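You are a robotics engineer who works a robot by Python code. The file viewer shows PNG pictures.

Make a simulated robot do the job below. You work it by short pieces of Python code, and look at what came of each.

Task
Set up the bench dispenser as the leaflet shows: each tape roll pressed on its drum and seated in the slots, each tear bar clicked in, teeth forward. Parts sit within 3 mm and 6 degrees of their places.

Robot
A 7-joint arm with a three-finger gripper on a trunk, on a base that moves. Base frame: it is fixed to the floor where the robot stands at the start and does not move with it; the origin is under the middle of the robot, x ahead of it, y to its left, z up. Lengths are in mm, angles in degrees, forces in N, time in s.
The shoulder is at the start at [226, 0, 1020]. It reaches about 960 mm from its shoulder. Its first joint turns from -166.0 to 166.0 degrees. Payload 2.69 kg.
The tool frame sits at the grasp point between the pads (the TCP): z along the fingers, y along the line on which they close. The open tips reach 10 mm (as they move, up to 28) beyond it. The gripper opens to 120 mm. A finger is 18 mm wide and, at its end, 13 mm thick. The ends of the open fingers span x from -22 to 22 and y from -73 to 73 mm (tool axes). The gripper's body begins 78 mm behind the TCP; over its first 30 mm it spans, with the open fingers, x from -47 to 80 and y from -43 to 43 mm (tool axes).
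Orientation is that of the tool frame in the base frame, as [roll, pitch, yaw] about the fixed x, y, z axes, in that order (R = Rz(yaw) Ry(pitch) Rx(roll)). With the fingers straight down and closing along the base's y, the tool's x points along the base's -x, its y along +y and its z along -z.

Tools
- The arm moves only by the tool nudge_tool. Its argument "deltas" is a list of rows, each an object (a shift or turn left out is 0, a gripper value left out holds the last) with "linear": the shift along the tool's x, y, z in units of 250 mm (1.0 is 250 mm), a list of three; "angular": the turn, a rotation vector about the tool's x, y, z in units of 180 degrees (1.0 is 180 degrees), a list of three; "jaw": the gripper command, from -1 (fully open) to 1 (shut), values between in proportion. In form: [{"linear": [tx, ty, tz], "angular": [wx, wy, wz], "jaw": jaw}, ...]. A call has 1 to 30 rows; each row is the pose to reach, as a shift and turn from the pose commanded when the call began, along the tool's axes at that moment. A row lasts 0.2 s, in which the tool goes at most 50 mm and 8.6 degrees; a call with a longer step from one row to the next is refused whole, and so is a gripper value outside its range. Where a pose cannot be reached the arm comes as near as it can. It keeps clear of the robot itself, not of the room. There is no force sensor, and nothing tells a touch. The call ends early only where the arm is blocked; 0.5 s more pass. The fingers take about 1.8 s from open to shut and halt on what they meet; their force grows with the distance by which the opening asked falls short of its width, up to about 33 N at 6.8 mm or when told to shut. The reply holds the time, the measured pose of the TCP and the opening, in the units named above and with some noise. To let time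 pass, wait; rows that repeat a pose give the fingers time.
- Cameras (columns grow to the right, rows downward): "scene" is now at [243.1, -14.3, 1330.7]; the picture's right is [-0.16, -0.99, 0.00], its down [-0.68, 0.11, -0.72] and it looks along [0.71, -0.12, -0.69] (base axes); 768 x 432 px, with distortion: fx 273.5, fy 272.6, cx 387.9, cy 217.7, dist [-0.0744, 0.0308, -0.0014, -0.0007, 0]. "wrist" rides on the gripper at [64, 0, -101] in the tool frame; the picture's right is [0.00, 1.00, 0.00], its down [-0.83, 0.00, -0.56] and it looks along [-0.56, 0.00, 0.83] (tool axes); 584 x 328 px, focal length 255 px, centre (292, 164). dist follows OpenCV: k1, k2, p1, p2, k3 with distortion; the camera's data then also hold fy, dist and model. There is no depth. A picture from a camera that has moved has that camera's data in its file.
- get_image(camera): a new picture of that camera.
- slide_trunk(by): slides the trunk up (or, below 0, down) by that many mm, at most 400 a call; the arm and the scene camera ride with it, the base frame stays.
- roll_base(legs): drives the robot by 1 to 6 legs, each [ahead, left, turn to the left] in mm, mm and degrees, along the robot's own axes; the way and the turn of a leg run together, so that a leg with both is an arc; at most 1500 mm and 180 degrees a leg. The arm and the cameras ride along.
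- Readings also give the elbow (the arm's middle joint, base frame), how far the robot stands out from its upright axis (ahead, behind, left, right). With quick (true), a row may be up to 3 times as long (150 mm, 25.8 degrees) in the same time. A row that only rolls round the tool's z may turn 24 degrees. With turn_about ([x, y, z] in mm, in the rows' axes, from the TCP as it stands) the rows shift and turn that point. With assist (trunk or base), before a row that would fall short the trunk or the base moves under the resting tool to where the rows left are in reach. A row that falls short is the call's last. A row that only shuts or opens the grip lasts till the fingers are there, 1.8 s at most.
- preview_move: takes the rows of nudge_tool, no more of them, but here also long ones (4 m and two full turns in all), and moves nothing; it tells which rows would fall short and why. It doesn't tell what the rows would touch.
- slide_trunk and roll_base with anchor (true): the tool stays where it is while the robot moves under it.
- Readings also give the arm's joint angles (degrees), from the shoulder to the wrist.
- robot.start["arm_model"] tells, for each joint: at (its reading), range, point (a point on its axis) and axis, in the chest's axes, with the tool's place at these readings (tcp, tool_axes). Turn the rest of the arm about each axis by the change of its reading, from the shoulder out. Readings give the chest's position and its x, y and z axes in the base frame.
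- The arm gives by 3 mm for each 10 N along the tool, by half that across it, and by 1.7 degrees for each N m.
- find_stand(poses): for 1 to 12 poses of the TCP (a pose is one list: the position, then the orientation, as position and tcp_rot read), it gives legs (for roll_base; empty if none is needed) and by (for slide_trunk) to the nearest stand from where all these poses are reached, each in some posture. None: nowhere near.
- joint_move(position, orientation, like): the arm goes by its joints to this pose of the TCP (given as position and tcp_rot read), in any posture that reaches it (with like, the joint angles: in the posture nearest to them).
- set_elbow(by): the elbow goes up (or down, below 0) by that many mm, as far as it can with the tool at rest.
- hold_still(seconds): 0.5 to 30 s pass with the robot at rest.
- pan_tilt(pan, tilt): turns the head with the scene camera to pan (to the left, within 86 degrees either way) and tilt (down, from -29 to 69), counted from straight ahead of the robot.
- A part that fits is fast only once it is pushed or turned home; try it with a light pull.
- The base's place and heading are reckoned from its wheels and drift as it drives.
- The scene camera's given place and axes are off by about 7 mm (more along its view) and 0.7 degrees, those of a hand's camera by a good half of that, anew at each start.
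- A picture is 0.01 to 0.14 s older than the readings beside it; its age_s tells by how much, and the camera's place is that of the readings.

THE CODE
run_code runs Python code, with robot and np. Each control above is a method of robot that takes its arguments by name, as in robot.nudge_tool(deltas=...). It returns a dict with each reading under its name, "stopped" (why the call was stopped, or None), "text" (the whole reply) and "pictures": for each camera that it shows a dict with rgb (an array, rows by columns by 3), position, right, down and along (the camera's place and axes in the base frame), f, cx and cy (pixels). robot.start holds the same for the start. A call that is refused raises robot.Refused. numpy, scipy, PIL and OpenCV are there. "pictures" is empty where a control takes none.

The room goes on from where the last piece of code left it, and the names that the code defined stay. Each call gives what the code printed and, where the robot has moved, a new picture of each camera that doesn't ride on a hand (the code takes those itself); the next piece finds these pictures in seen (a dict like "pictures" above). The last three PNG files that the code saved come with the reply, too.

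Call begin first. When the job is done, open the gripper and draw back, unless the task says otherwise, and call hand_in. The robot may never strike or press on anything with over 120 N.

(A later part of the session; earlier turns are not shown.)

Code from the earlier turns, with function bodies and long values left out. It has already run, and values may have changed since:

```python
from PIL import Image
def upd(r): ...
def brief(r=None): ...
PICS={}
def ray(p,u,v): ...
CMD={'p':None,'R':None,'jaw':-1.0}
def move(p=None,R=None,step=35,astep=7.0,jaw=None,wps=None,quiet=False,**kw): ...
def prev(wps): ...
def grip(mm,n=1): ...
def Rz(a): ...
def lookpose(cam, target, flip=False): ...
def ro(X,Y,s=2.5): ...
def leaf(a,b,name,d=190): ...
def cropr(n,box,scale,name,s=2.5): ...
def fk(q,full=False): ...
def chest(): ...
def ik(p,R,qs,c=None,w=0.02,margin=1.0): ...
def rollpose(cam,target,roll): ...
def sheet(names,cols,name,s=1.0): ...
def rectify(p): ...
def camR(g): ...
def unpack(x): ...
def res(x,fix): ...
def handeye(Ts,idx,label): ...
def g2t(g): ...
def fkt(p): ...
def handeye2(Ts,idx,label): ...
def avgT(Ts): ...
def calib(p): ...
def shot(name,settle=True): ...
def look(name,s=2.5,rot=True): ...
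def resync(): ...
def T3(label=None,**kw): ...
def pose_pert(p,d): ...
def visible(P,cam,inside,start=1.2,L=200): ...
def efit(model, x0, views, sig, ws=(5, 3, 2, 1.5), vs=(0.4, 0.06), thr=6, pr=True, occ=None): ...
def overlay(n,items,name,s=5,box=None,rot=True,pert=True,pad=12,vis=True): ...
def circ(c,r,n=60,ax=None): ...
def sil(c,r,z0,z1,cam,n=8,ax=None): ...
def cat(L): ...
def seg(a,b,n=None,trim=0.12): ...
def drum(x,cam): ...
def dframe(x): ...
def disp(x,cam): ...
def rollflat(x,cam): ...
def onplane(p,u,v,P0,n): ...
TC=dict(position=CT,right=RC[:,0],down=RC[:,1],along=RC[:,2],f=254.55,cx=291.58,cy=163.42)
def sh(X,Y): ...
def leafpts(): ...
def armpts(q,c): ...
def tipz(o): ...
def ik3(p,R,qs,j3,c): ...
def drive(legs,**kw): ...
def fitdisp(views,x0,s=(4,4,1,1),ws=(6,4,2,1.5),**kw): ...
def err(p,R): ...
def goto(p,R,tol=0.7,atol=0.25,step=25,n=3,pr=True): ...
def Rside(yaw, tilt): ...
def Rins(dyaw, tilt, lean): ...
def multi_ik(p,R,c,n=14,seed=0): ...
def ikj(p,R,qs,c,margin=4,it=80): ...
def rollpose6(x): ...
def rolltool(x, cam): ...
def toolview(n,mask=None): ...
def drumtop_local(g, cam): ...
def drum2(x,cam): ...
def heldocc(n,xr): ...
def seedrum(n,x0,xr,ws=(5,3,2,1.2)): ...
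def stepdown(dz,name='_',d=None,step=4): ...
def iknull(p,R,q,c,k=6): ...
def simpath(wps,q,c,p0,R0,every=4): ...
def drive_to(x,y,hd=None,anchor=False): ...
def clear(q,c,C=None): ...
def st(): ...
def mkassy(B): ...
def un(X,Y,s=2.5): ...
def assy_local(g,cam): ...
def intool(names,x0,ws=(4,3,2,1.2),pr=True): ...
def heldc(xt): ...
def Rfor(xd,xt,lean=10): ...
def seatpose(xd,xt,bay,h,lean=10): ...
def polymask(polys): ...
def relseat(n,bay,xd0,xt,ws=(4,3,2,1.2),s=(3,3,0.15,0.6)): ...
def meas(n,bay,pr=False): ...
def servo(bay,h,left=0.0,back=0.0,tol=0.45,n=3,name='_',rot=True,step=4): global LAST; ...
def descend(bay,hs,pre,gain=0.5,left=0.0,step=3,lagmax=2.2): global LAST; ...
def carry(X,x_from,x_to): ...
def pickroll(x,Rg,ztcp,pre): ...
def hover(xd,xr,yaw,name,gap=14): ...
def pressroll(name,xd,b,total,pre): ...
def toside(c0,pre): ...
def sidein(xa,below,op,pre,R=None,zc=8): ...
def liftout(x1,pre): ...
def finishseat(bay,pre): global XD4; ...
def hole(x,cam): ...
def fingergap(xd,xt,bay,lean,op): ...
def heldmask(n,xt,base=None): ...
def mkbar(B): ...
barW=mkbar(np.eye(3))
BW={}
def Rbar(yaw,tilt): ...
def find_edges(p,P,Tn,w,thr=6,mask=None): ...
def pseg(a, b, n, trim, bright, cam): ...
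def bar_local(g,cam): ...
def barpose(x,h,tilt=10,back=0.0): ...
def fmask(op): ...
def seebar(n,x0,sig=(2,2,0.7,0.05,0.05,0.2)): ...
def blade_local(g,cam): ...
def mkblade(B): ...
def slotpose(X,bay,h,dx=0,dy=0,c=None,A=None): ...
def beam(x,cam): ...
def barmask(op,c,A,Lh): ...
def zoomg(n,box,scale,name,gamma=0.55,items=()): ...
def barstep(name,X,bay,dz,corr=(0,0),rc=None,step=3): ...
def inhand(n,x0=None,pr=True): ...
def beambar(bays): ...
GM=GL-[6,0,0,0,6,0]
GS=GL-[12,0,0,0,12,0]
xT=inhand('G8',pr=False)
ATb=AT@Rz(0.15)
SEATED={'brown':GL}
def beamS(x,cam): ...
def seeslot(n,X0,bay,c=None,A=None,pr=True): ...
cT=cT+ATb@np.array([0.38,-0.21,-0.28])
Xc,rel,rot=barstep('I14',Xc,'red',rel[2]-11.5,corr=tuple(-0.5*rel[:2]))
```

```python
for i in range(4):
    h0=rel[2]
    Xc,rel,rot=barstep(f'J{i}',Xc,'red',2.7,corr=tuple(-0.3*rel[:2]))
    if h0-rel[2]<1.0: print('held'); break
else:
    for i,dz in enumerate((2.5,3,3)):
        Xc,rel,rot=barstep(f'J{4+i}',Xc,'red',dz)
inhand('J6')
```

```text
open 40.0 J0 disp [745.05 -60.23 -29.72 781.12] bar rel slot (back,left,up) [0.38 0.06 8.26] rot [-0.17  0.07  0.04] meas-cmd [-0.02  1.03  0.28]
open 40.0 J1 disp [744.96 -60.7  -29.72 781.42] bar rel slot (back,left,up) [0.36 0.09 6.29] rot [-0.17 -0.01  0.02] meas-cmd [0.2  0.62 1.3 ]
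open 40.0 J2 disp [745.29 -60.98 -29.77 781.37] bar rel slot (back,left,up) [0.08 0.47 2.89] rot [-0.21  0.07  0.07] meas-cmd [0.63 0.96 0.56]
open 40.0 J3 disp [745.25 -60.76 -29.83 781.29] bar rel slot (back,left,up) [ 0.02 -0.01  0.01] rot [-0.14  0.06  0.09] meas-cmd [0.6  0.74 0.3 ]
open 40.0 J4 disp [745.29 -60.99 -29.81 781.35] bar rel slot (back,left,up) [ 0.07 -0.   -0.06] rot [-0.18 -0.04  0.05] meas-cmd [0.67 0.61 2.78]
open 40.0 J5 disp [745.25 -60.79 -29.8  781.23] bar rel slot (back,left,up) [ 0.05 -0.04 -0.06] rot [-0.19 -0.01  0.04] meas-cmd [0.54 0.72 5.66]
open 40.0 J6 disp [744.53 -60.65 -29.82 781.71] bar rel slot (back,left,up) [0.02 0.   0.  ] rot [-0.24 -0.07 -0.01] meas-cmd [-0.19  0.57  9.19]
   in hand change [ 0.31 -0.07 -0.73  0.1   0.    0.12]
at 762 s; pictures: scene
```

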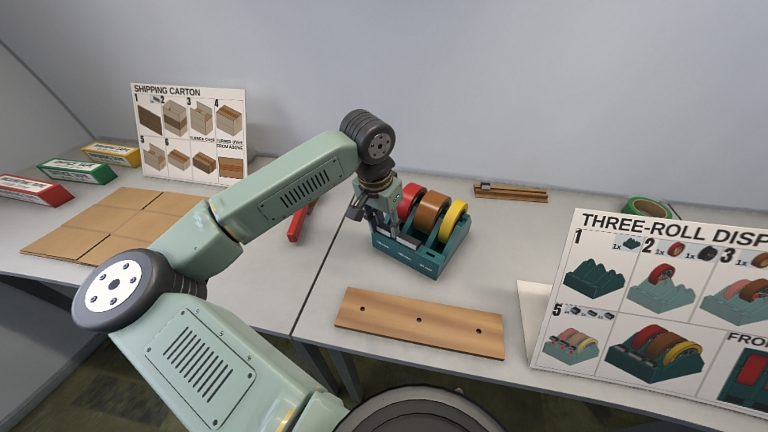

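```python
Xc,rel,rot=barstep('J7',Xc,'red',-8.3,corr=(0.3,0.5))
Xc,rel,rot=barstep('J8',Xc,'red',-1.5)
```

```text
open 40.0 J7 disp [744.94 -60.73 -29.8  781.  ] bar rel slot (back,left,up) [ 0.12 -0.12 -0.13] rot [-0.3  -0.04 -0.01] meas-cmd [-0.03  0.12  0.06]
open 40.0 J8 disp [744.97 -60.82 -29.8  780.85] bar rel slot (back,left,up) [ 0.06 -0.03 -0.02] rot [-0.31  0.   -0.  ] meas-cmd [ 0.01  0.15 -1.48]
at 764 s; pictures: scene
```

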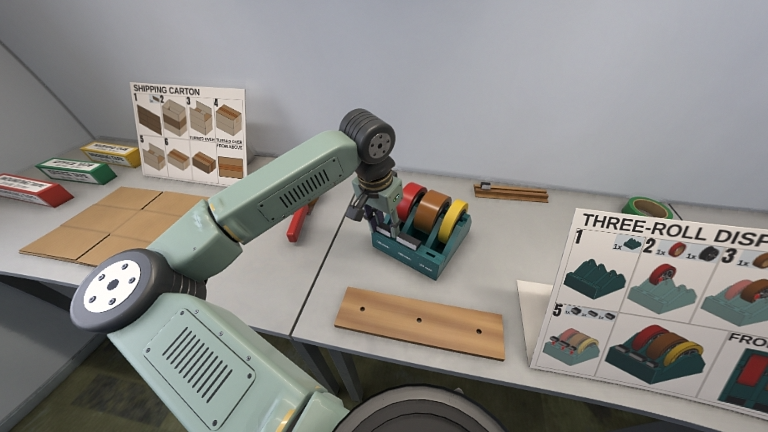

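```python
Xc,rel,rot=barstep('J9',Xc,'red',1.8)
grip(44.5,3)
look('J10'); Xc,rel,rot=seeslot('J10',Xc,'red')
```

```text
open 40.0 J9 disp [745.02 -60.77 -29.79 781.01] bar rel slot (back,left,up) [ 0.03  0.01 -0.  ] rot [-0.34  0.   -0.03] meas-cmd [-0.03  0.28  0.49]
t 766.3 pos [826.5, 64.5, 877.3] rot [-179.9, 10.4, 150.1] open 43.8 J [-70.4, 90.6, 75.4, 118.5, 85.6, 92.6, 162.0] stop None
J10 T [826.59  64.01 876.88] [-179.92   10.4   150.18] open 43.8
J10 disp [745.39 -61.17 -29.78 781.15] bar rel slot (back,left,up) [ 0.53  1.49 -0.99] rot [-0.05 -0.38 -0.07] meas-cmd [ 0.76  1.43 -0.39]
at 767 s; pictures: scene, J10.png
```

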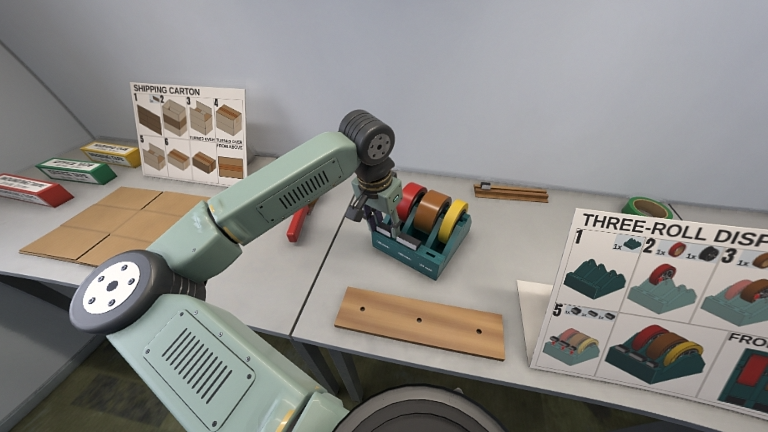

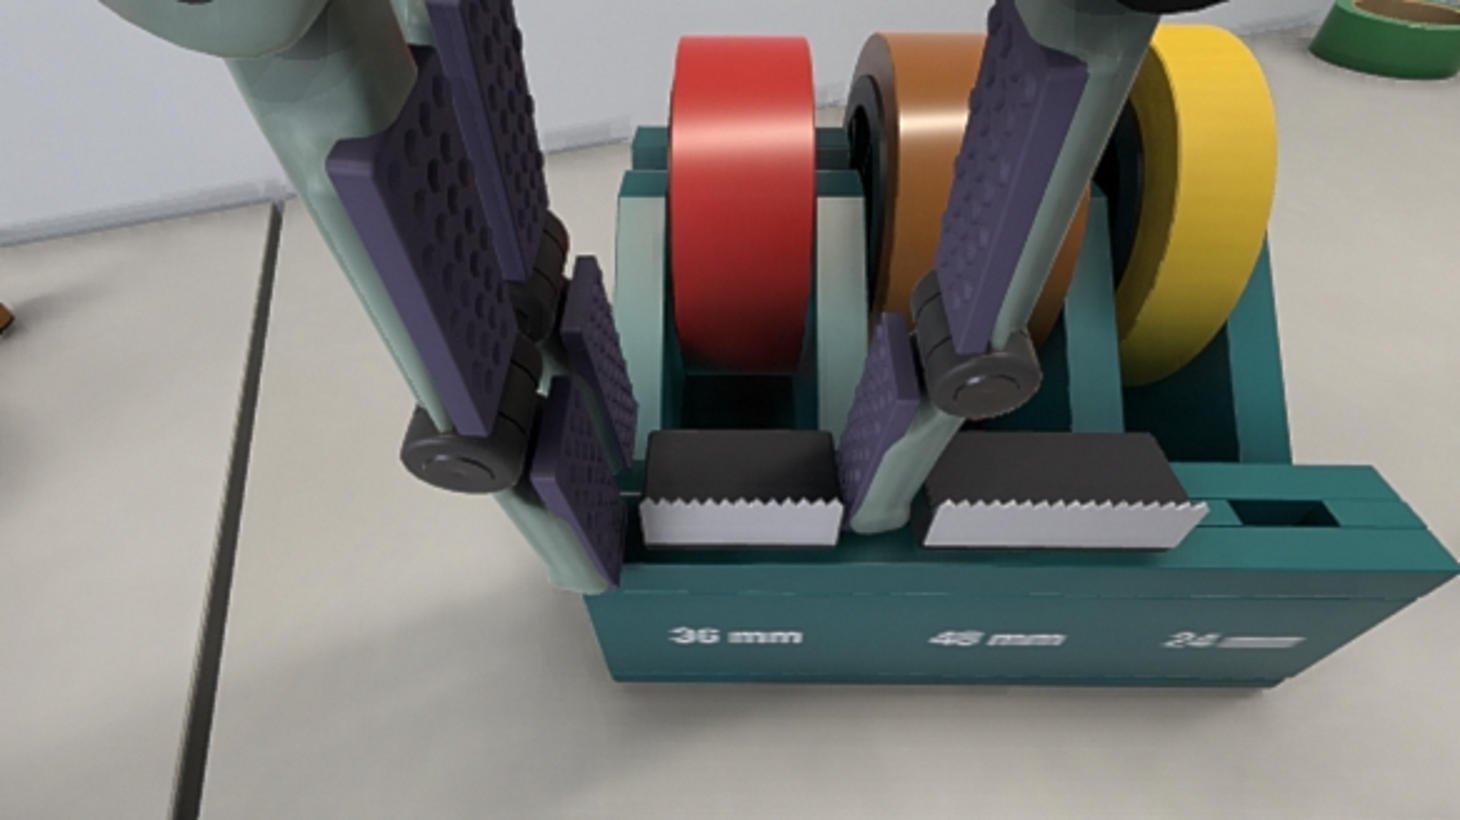

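```python
a=zoomg('J9',(800,380,1000,570),9,None); b=zoomg('J10',(800,380,1000,570),9,None)
W=Image.new('RGB',(a.width*2,a.height)); W.paste(a,(0,0)); W.paste(b,(a.width,0)); W.save('o1.png')
# thumb outline in the tool frame, on planes x = 9 (front face) and x = 0
for X,Y in [(851,520),(858,531),(880,533),(906,524),(910,505),(925,480),(940,455),(962,420)]:
    o,d=ray(TC,*ro(X,Y)); print((X,Y),[(o+d*(xx-o[0])/d[0]).round(1) for xx in (9,4,0)])
```

```text
(851, 520) [array([  9. , -23.1,  20.9]), array([  4. , -25.4,  32.1]), array([  0. , -27.2,  41.1])]
(858, 531) [array([  9. , -25.4,  26.3]), array([  4. , -27.8,  38. ]), array([  0. , -29.8,  47.4])]
(880, 533) [array([  9. , -30. ,  27.2]), array([  4. , -32.9,  39. ]), array([  0. , -35.2,  48.4])]
(906, 524) [array([  9. , -34.2,  22.6]), array([  4. , -37.5,  34. ]), array([  0. , -40.2,  43.1])]
(910, 505) [array([  9., -33.,  14.]), array([  4. , -36.2,  24.5]), array([  0. , -38.7,  32.9])]
(925, 480) [array([  9. , -33.3,   4. ]), array([  4. , -36.5,  13.5]), array([  0. , -39. ,  21.1])]
(940, 455) [array([  9. , -33.5,  -4.7]), array([  4. , -36.7,   4. ]), array([  0. , -39.3,  10.9])]
(962, 420) [array([  9. , -33.9, -15.1]), array([  4. , -37.2,  -7.4]), array([  0. , -39.8,  -1.3])]
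at 767 s; pictures: o1.png
```

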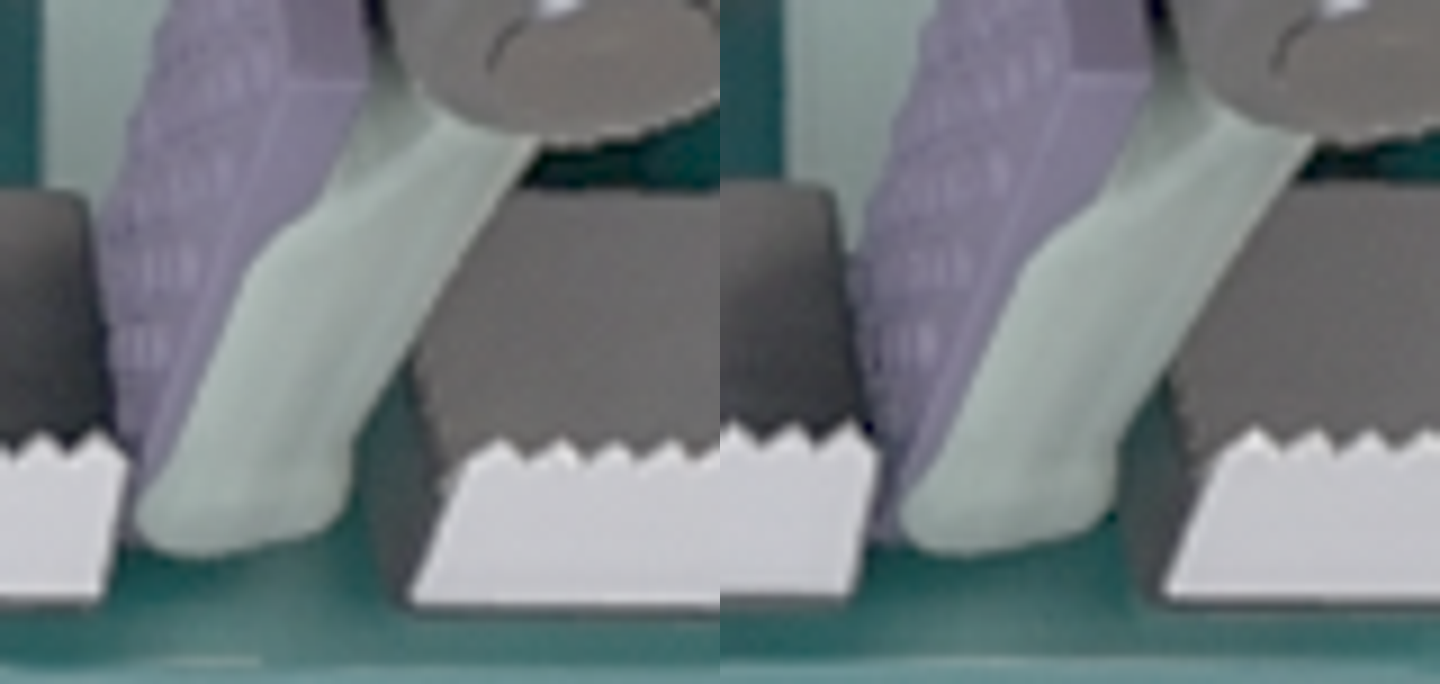

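```python
BM=barmask(44,cT+ATb@[0,0,1.5],ATb,22)
Xc,rel,rot=barstep('J11',Xc,'red',0,corr=(-0.3,-1.2))
Xc,rel,rot=barstep('J12',Xc,'red',-3,corr=(0,-0.5*rel[1]))
Xc,rel,rot=barstep('J13',Xc,'red',-4,corr=(0,-0.5*rel[1]))
Xc,rel,rot=barstep('J14',Xc,'red',-5,corr=(0,-0.5*rel[1]))
move(CMD['p']+[0,0,25],step=8,quiet=True); look('J15')
```

```text
open 43.8 J11 disp [745.25 -61.13 -29.66 781.09] bar rel slot (back,left,up) [ 0.14 -0.43 -0.96] rot [-0.05 -0.39 -0.11] meas-cmd [ 0.2   0.69 -0.42]
open 43.8 J12 disp [745.62 -60.7  -29.86 781.01] bar rel slot (back,left,up) [0.27 0.76 2.01] rot [-0.09 -0.35 -0.02] meas-cmd [ 0.95  2.21 -0.53]
open 43.8 J13 disp [744.86 -60.7  -29.74 780.93] bar rel slot (back,left,up) [-0.48  0.13  5.77] rot [-0.05 -0.37 -0.08] meas-cmd [-0.77  1.59 -0.84]
open 43.8 J14 disp [745.4  -59.88 -29.73 781.06] bar rel slot (back,left,up) [ 0.07 -0.71 12.16] rot [-0.06 -0.32 -0.07] meas-cmd [-0.14  1.79  0.68]
J15 T [826.98  63.57 913.74] [-179.92   10.37  150.24] open 43.8
at 773 s; pictures: scene, J15.png
```

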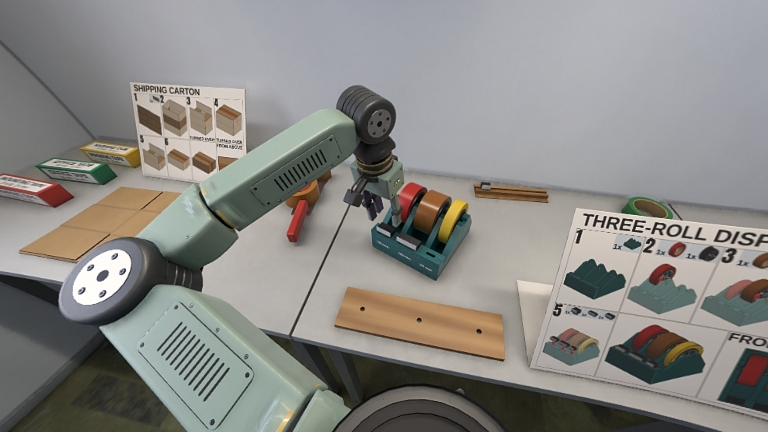

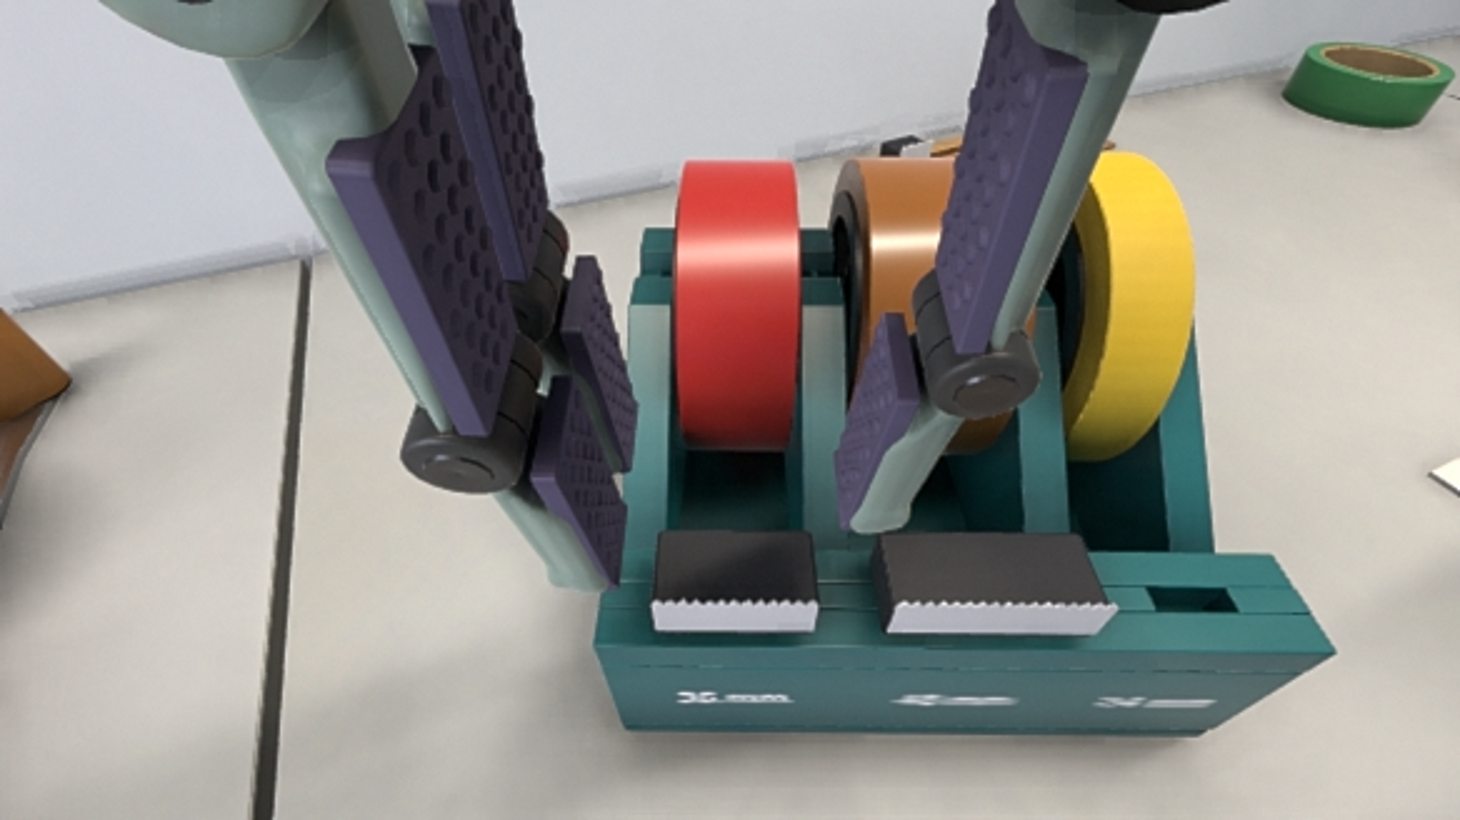

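```python
SEATED['red']=GM; XF=Xc.copy(); cT_M=cT.copy(); xT_M=xT.copy()
move(wps=[(np.array([CMD['p'][0]-10,CMD['p'][1]-10,995]),CMD['R']),(np.array([923,-148,995.]),Rbar(-2.2,10))],step=30)
grip(40,2)
st()
drive_to(234,-91)
st()
xs_=np.r_[BW['S'][:6],GS]
pA,RA=barpose(xs_,85,back=-15); pB,_=barpose(xs_,5.3)
prev([(pA,RA),(pB,RA)])
```

```text
t 776.0 pos [923.2, -146.8, 994.5] rot [179.7, 10.1, 178.0] open 43.8 J [-31.5, 110.6, 78.9, 89.0, 78.0, 95.8, 122.4] stop None
t 776.7 pos [923.2, -147.0, 994.7] rot [-180.0, 10.2, 177.7] open 39.6 J [-31.8, 110.5, 78.6, 89.2, 78.0, 95.5, 122.7] stop None
J [-31.8, 110.5, 78.6, 89.2, 78.0, 95.5, 122.7] elbow [685.2, 142.5, 1146.2] clear(leaflet,wall,table) (111, 186, 225)
base [236.7, -97.5, 0.4] None [1004.2, -233.4, 994.2] [-180.0, 10.2, 177.7]
J [-31.8, 110.5, 78.6, 89.3, 78.0, 95.5, 122.7] elbow [764.1, 58.0, 1147.8] clear(leaflet,wall,table) (151, 97, 187)
every row is in reach
at 779 s; pictures: scene
```

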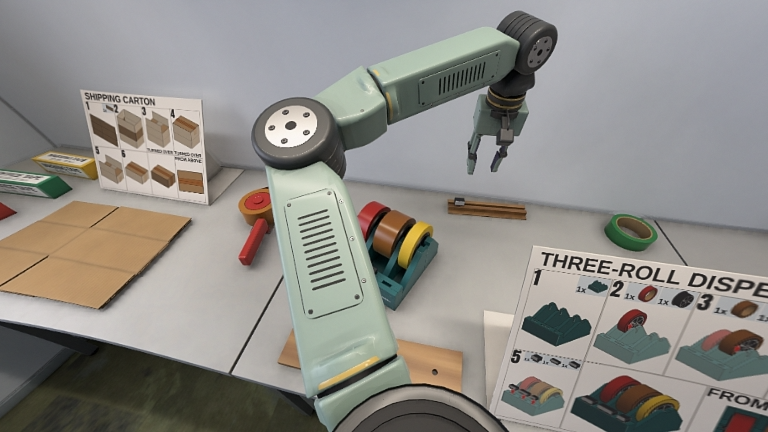

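```python
move(pA,RA,step=25); st()
look('K0')
xs_=seebar('K0',xs_,sig=(3,3,0.5,0.05,0.05,0.5))
overlay('K0',[(barW,xs_)],'o1',s=8,pad=25)
```

```text
t 780.8 pos [1062.7, -223.4, 909.5] rot [179.9, 10.0, 177.3] open 39.6 J [-28.6, 103.4, 86.2, 82.3, 84.9, 89.2, 129.0] stop None
J [-28.6, 103.4, 86.2, 82.3, 84.9, 89.2, 129.0] elbow [786.1, 46.6, 1098.6] clear(leaflet,wall,table) (175, 40, 183)
K0 T [1062.6  -223.41  909.59] [179.96   9.94 177.34] open 39.6
K0 bar [1082.73 -219.94  795.65] -2.45 tip centre rel. bar (back,left,up) [-15.25  -4.33  87.05]
at 781 s; pictures: scene, K0.png, o1.png
```

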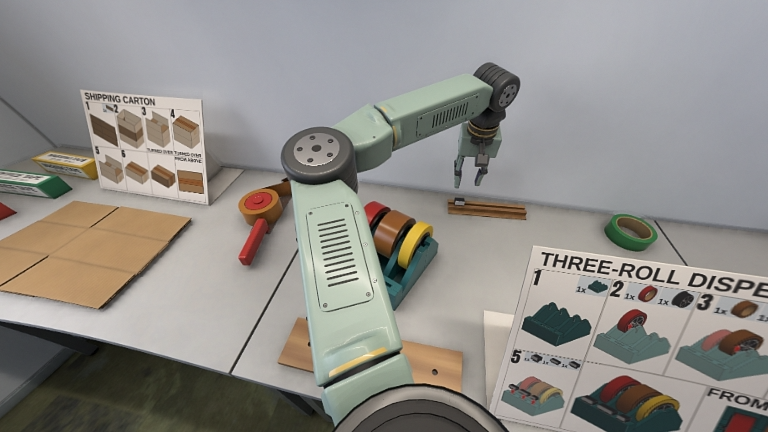

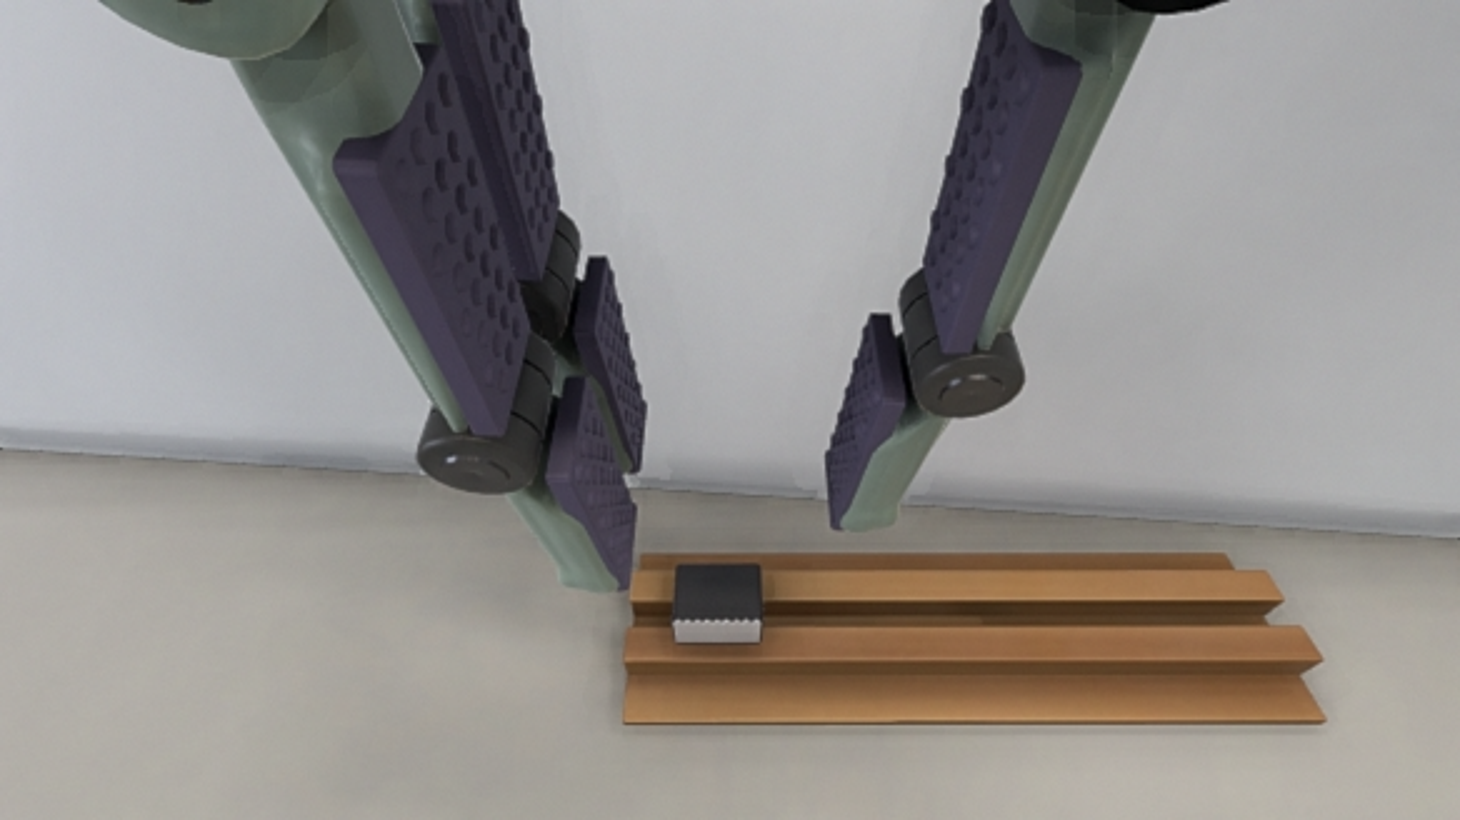

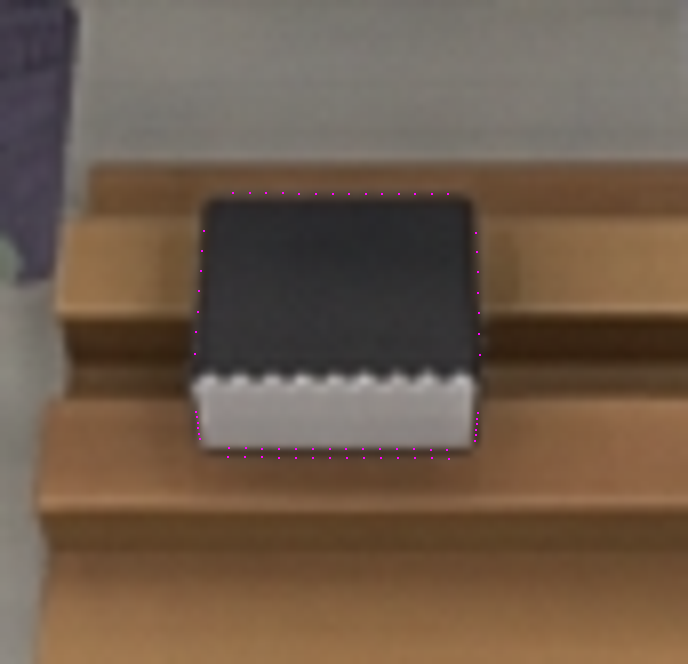

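```python
resync(); p,R=barpose(xs_,45,back=-4); move(p,R,step=12,quiet=True); shot('K1'); xs_=seebar('K1',xs_)
resync(); p,R=barpose(xs_,21); move(p,R,step=8,quiet=True); shot('K2'); xs_=seebar('K2',xs_); st()
t,R=PICS['K2']['T']; e=Rz(xs_[5]).T@(t+R@[0,0,27.3]-xs_[:3])
if abs(e[1])<2.5 and abs(e[0])<3.5:
    resync(); p,R=barpose(xs_,5.8); move(p,R,step=5,quiet=True); look('K3'); xs_=seebar('K3',xs_); st()
```

```text
K1 bar [1083.52 -219.4   795.18] -2.44 tip centre rel. bar (back,left,up) [-4.24  1.45 44.48]
K2 bar [1084.13 -219.71  794.7 ] -2.42 tip centre rel. bar (back,left,up) [-0.35  0.37 21.8 ]
J [-28.1, 98.5, 90.8, 81.6, 89.5, 83.9, 129.6] elbow [791.0, 49.2, 1068.2] clear(leaflet,wall,table) (171, 25, 116)
K3 T [1078.55 -219.18  826.82] [-179.86    9.96  177.62] open 39.6
K3 bar [1083.81 -219.78  793.88] -2.42 tip centre rel. bar (back,left,up) [-0.56  0.31  6.05]
J [-28.1, 97.3, 91.7, 81.7, 90.2, 82.9, 129.2] elbow [793.7, 49.4, 1060.5] clear(leaflet,wall,table) (171, 24, 101)
at 788 s; pictures: scene, K3.png
```

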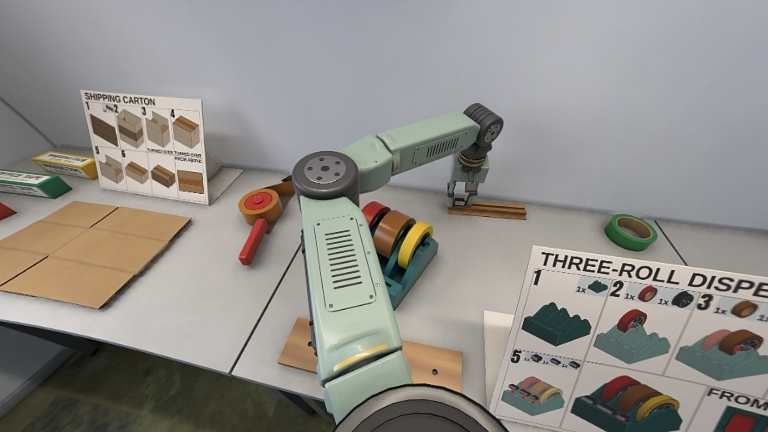

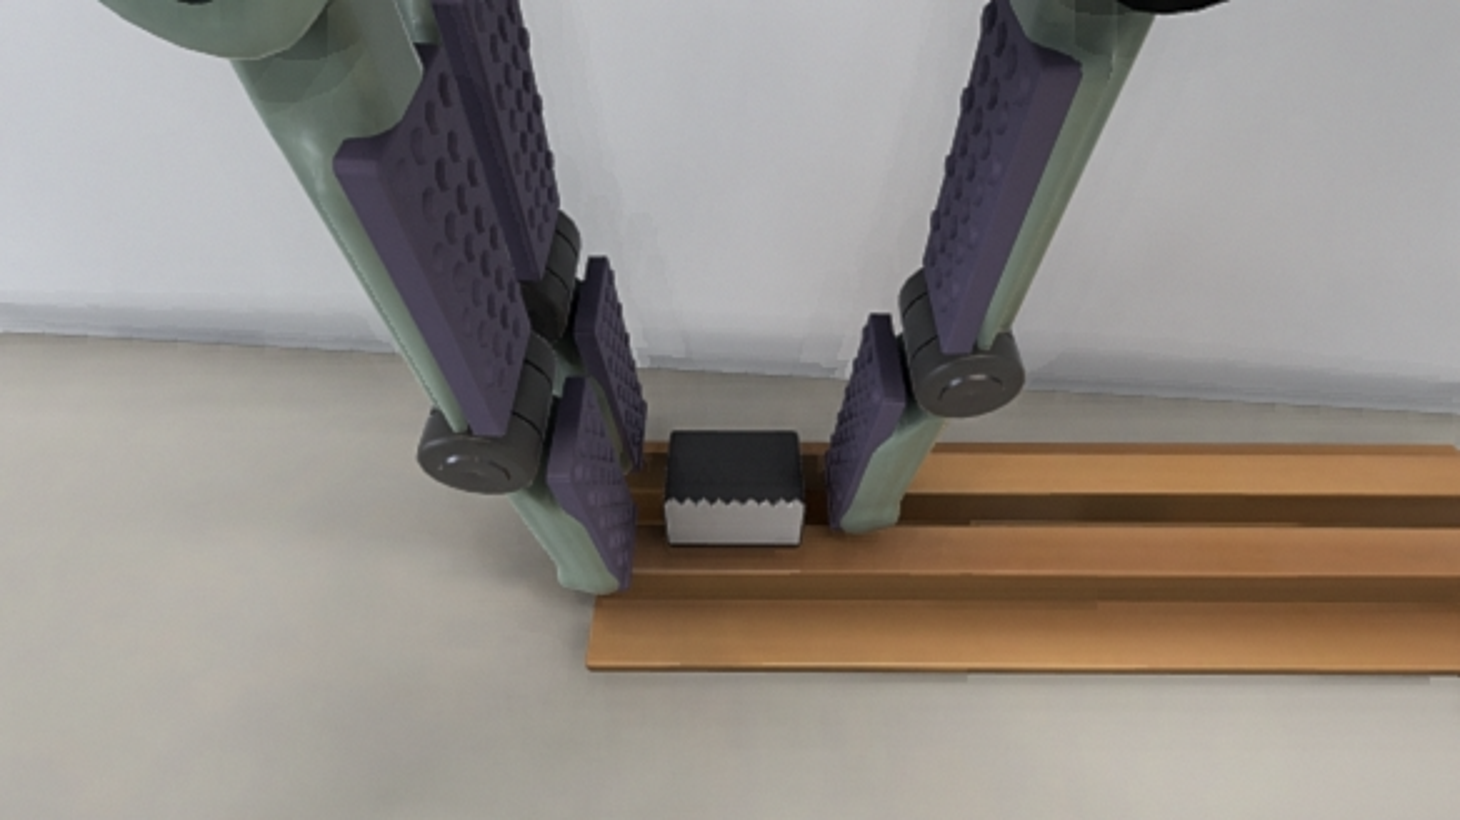

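```python
grip(31,2)
r=upd(robot.nudge_tool(deltas=[{'jaw':1.0}]*2)); CMD['jaw']=1.0; brief(r)
look('K5')
t,R=PICS['K5']['T']; c,A=barW(xs_,None); AT=R.T@A; bladeT=mkblade(AT); barT=mkbar(AT)
x0=np.r_[R.T@(c-t),0,0,0,GS]; print(x0[:3]); x0[1]=-0.15
xT,_=efit(bladeT,x0,[toolview('K5')],[1.5,1.5,1.0,0.5,0.2,0.5]+[0]*6,ws=(3,2,1.2),thr=4,vs=(0.001,0.0001))
print('medium fit was',xT_M[:3],'(+0.3,0,-0.73 in the slot); seat-calibrated',cT_M)
```

```text
t 788.4 pos [1078.9, -219.3, 826.7] rot [-179.9, 9.9, 177.5] open 31.2 J [-28.1, 97.3, 91.7, 81.7, 90.2, 82.9, 129.1] stop None
t 789.4 pos [1079.6, -219.1, 827.2] rot [-179.9, 9.9, 177.5] open 28.0 J [-28.0, 97.3, 91.7, 81.5, 90.2, 82.9, 129.3] stop None
K5 T [1079.08 -219.25  826.91] [-179.88    9.94  177.62] open 28.0
[ 1.02 -0.26 33.36]
x [ 1.02 -0.19 34.4   0.    0.01  0.01 13.58 21.51 13.35  3.23 13.28  0.52] 
 sd [0.26 0.15 0.52 0.46 0.2  0.45 0.   0.   0.   0.   0.   0.  ] 
 [('t_K5', 48, 0.08)]
medium fit was [ 0.11 -0.1  35.44] (+0.3,0,-0.73 in the slot); seat-calibrated [ 0.3  -0.46 34.98]
at 790 s; pictures: scene, K5.png
```

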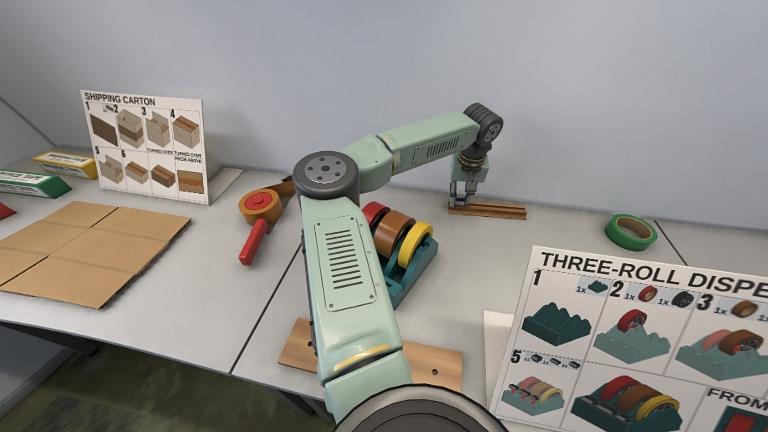

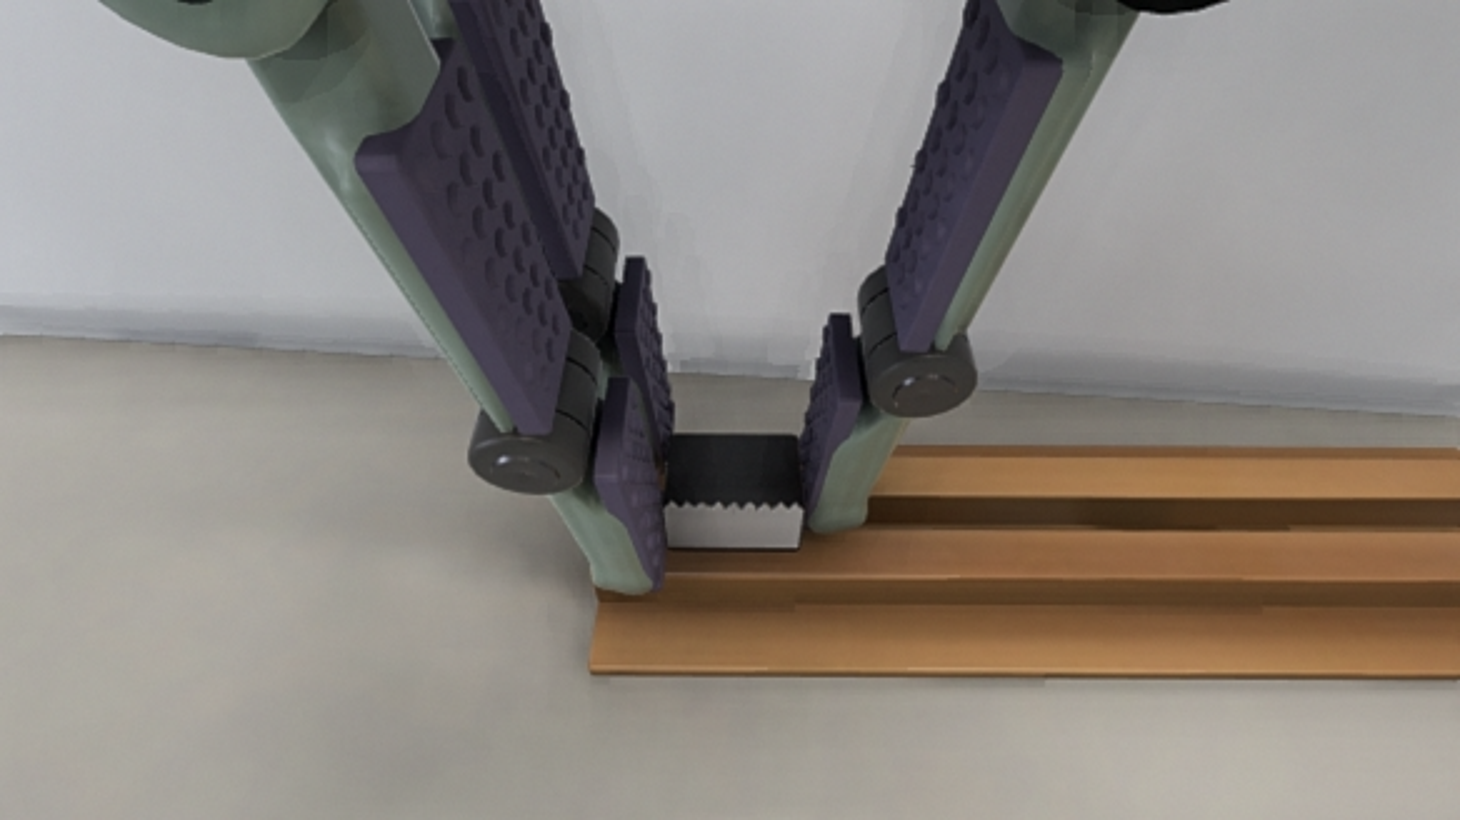

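```python
resync()
p=stepdown(-8,'K6',step=3)
p=stepdown(-14,'K7',step=5); inhand('K7')
move(wps=[(CMD['p']+[-15,0,40],CMD['R']),(np.array([1000,-230,995.]),CMD['R'])],step=25)
st(); shot('K8'); inhand('K8')
drive_to(170,-20); st()
ATb=AT.copy(); cT=np.array([1.0,-0.3,34.35]); BM=barmask(28,cT+ATb@[0,0,1.5],ATb,14)
p1,R1=slotpose(XF,'yellow',115); p2,_=slotpose(XF,'yellow',-10)
prev([(np.array([p1[0]+20,p1[1],995]),R1),(p1,R1),(p2,R1)])
```

```text
cmd [1079.07 -219.25  834.91] meas-cmd [ 0.28  0.06 -0.29] rot [ 0.03 -0.02  0.04] open 28.0
cmd [1079.07 -219.25  848.91] meas-cmd [-0.32  0.15  0.8 ] rot [-0.01 -0.03  0.04] open 28.0
   in hand change [-0.18  0.05  0.42  0.08 -0.    0.05]
t 795.4 pos [999.2, -228.8, 994.1] rot [-179.9, 9.9, 177.5] open 28.0 J [-33.3, 110.7, 78.3, 91.1, 77.2, 95.1, 122.4] stop None
J [-33.3, 110.7, 78.3, 91.1, 77.2, 95.1, 122.4] elbow [759.5, 67.5, 1144.1] clear(leaflet,wall,table) (145, 104, 187)
   in hand change [-0.21  0.07  0.36  0.12 -0.    0.06]
base [166.6, -18.7, 0.9] None [929.3, -147.2, 996.2] [-179.7, 10.2, 177.7]
J [-33.3, 110.7, 78.3, 91.1, 77.2, 95.1, 122.4] elbow [689.4, 146.2, 1149.9] clear(leaflet,wall,table) (114, 180, 222)
every row is in reach
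at 798 s; pictures: scene
```

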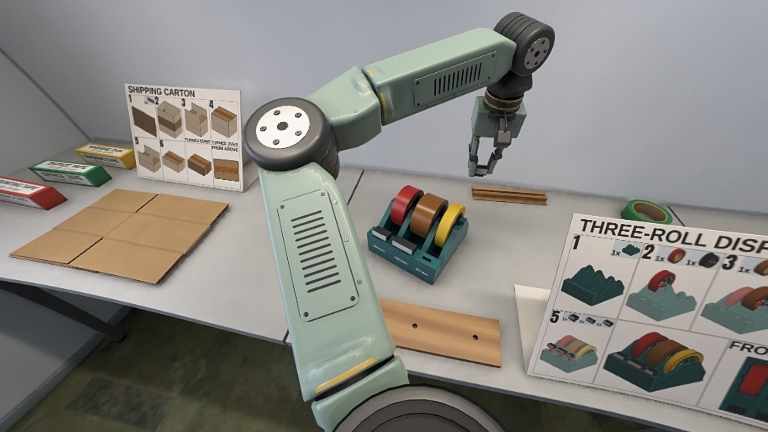

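```python
move(wps=[(np.array([p1[0]+20,p1[1],995]),R1),(p1,R1)],step=25); st()
look('L0')
overlay('L0',[(beamS,XF)],'o1',s=5)
```

```text
t 799.9 pos [767.7, -36.3, 991.7] rot [-179.4, 9.9, 150.3] open 28.0 J [-63.2, 101.6, 60.2, 124.3, 68.4, 98.5, 143.5] stop None
J [-63.2, 101.6, 60.2, 124.3, 68.4, 98.5, 143.5] elbow [573.9, 285.9, 1104.1] clear(leaflet,wall,table) (171, 352, 225)
L0 T [768.27 -36.74 991.  ] [-179.51    9.95  150.37] open 28.0
at 800 s; pictures: scene, L0.png, o1.png
```

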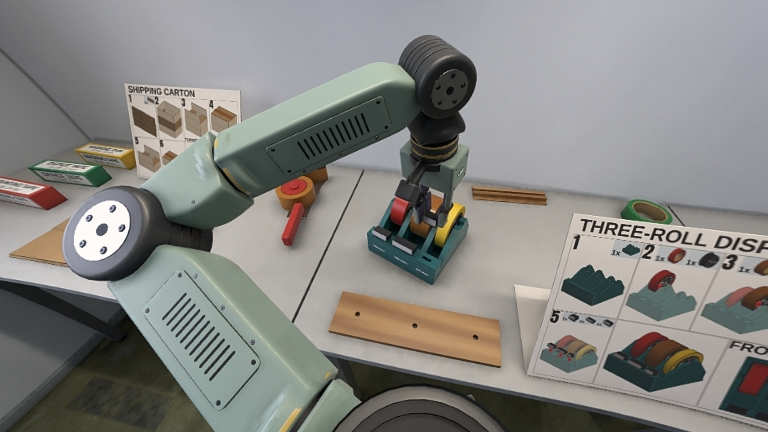

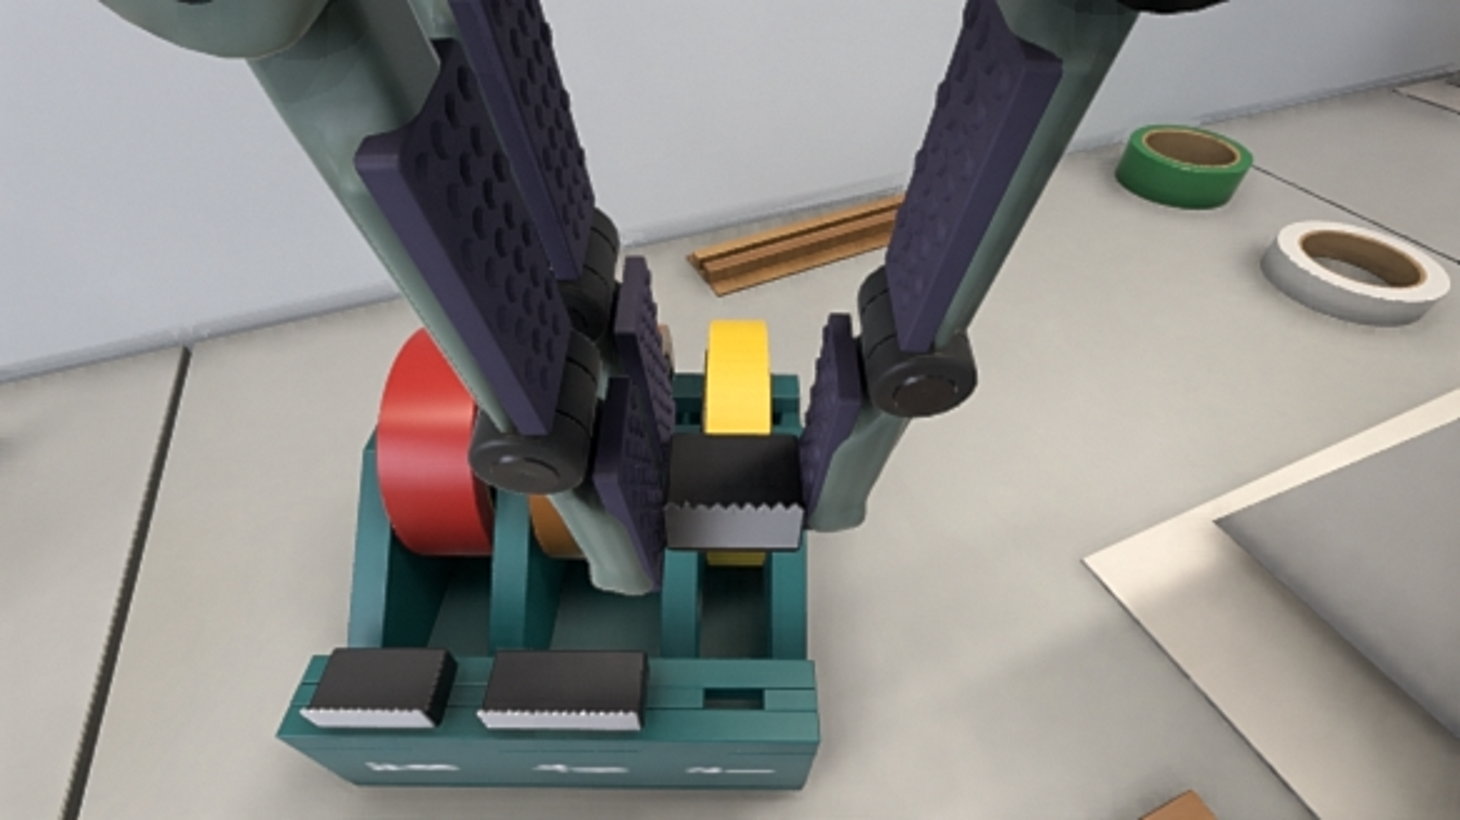

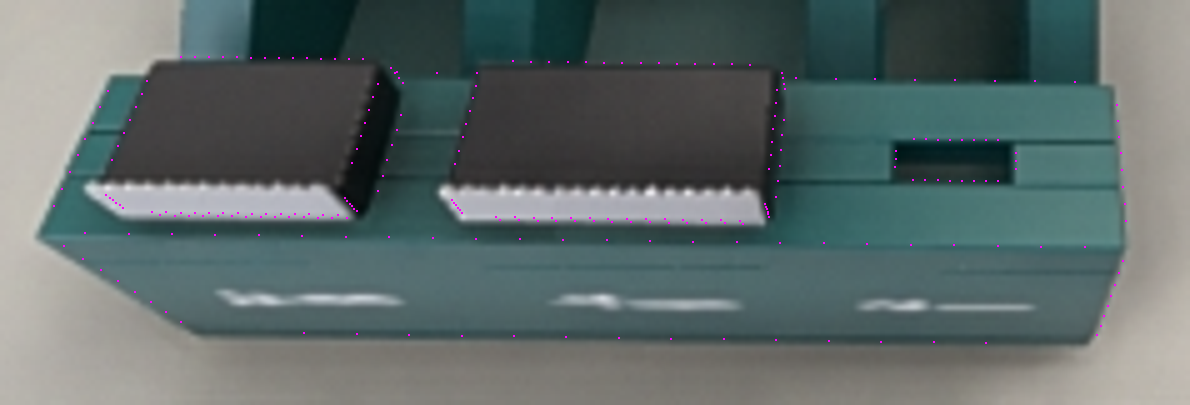

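```python
Xc,rel,rot=seeslot('L0',XF,'yellow')
resync(); p,R=slotpose(Xc,'yellow',60); move(p,R,step=15,quiet=True); shot('L1'); Xc,rel,rot=seeslot('L1',Xc,'yellow')
resync(); p,R=slotpose(Xc,'yellow',30); move(p,R,step=10,quiet=True); shot('L2'); Xc,rel,rot=seeslot('L2',Xc,'yellow'); st()
resync()
Xc,rel,rot=barstep('L3',Xc,'yellow',rel[2]-19,corr=tuple(-0.8*rel[:2]),rc=-0.6*rot,step=5)
Xc,rel,rot=barstep('L4',Xc,'yellow',rel[2]-14.5,corr=tuple(-0.6*rel[:2]),rc=-0.5*rot)
Xc,rel,rot=barstep('L5',Xc,'yellow',rel[2]-11.5,corr=tuple(-0.5*rel[:2]))
look('L5b'); inhand('L5b')
```

```text
L0 disp [745.14 -59.28 -29.57 781.31] bar rel slot (back,left,up) [  0.17   1.52 113.42] rot [-0.42 -0.01 -0.16] meas-cmd [-0.44  2.2  -1.33]
L1 disp [745.34 -59.82 -29.65 780.83] bar rel slot (back,left,up) [-1.34 -0.99 62.8 ] rot [ 0.42 -0.09 -0.17] meas-cmd [-0.91 -1.6   2.31]
L2 disp [745.32 -59.36 -29.6  781.12] bar rel slot (back,left,up) [ 0.22 -0.87 30.11] rot [-0.04 -0.21  0.25] meas-cmd [-0.17 -0.48  0.38]
J [-64.6, 95.7, 70.2, 131.6, 78.8, 92.8, 141.3] elbow [573.6, 296.1, 1060.1] clear(leaflet,wall,table) (160, 353, 181)
open 28.0 L3 disp [745.22 -59.79 -29.61 781.39] bar rel slot (back,left,up) [ 1.44 -0.03 18.66] rot [-0.06 -0.21  0.27] meas-cmd [ 1.42 -0.28 -0.12]
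open 28.0 L4 disp [745.38 -59.49 -29.61 781.73] bar rel slot (back,left,up) [-0.25  0.65 13.76] rot [-0.27  0.17  0.22] meas-cmd [ 0.74  0.84 -0.5 ]
open 28.0 L5 disp [745.75 -60.14 -29.65 781.28] bar rel slot (back,left,up) [-0.99  0.08 11.23] rot [-0.27  0.14  0.26] meas-cmd [ 0.52  0.22 -1.22]
L5b T [767.21 -38.44 888.82] [-179.66    9.81  150.68] open 28.0
   in hand change [-0.14 -0.01  0.37 -0.34  0.    0.13]
at 809 s; pictures: scene, L5b.png
```

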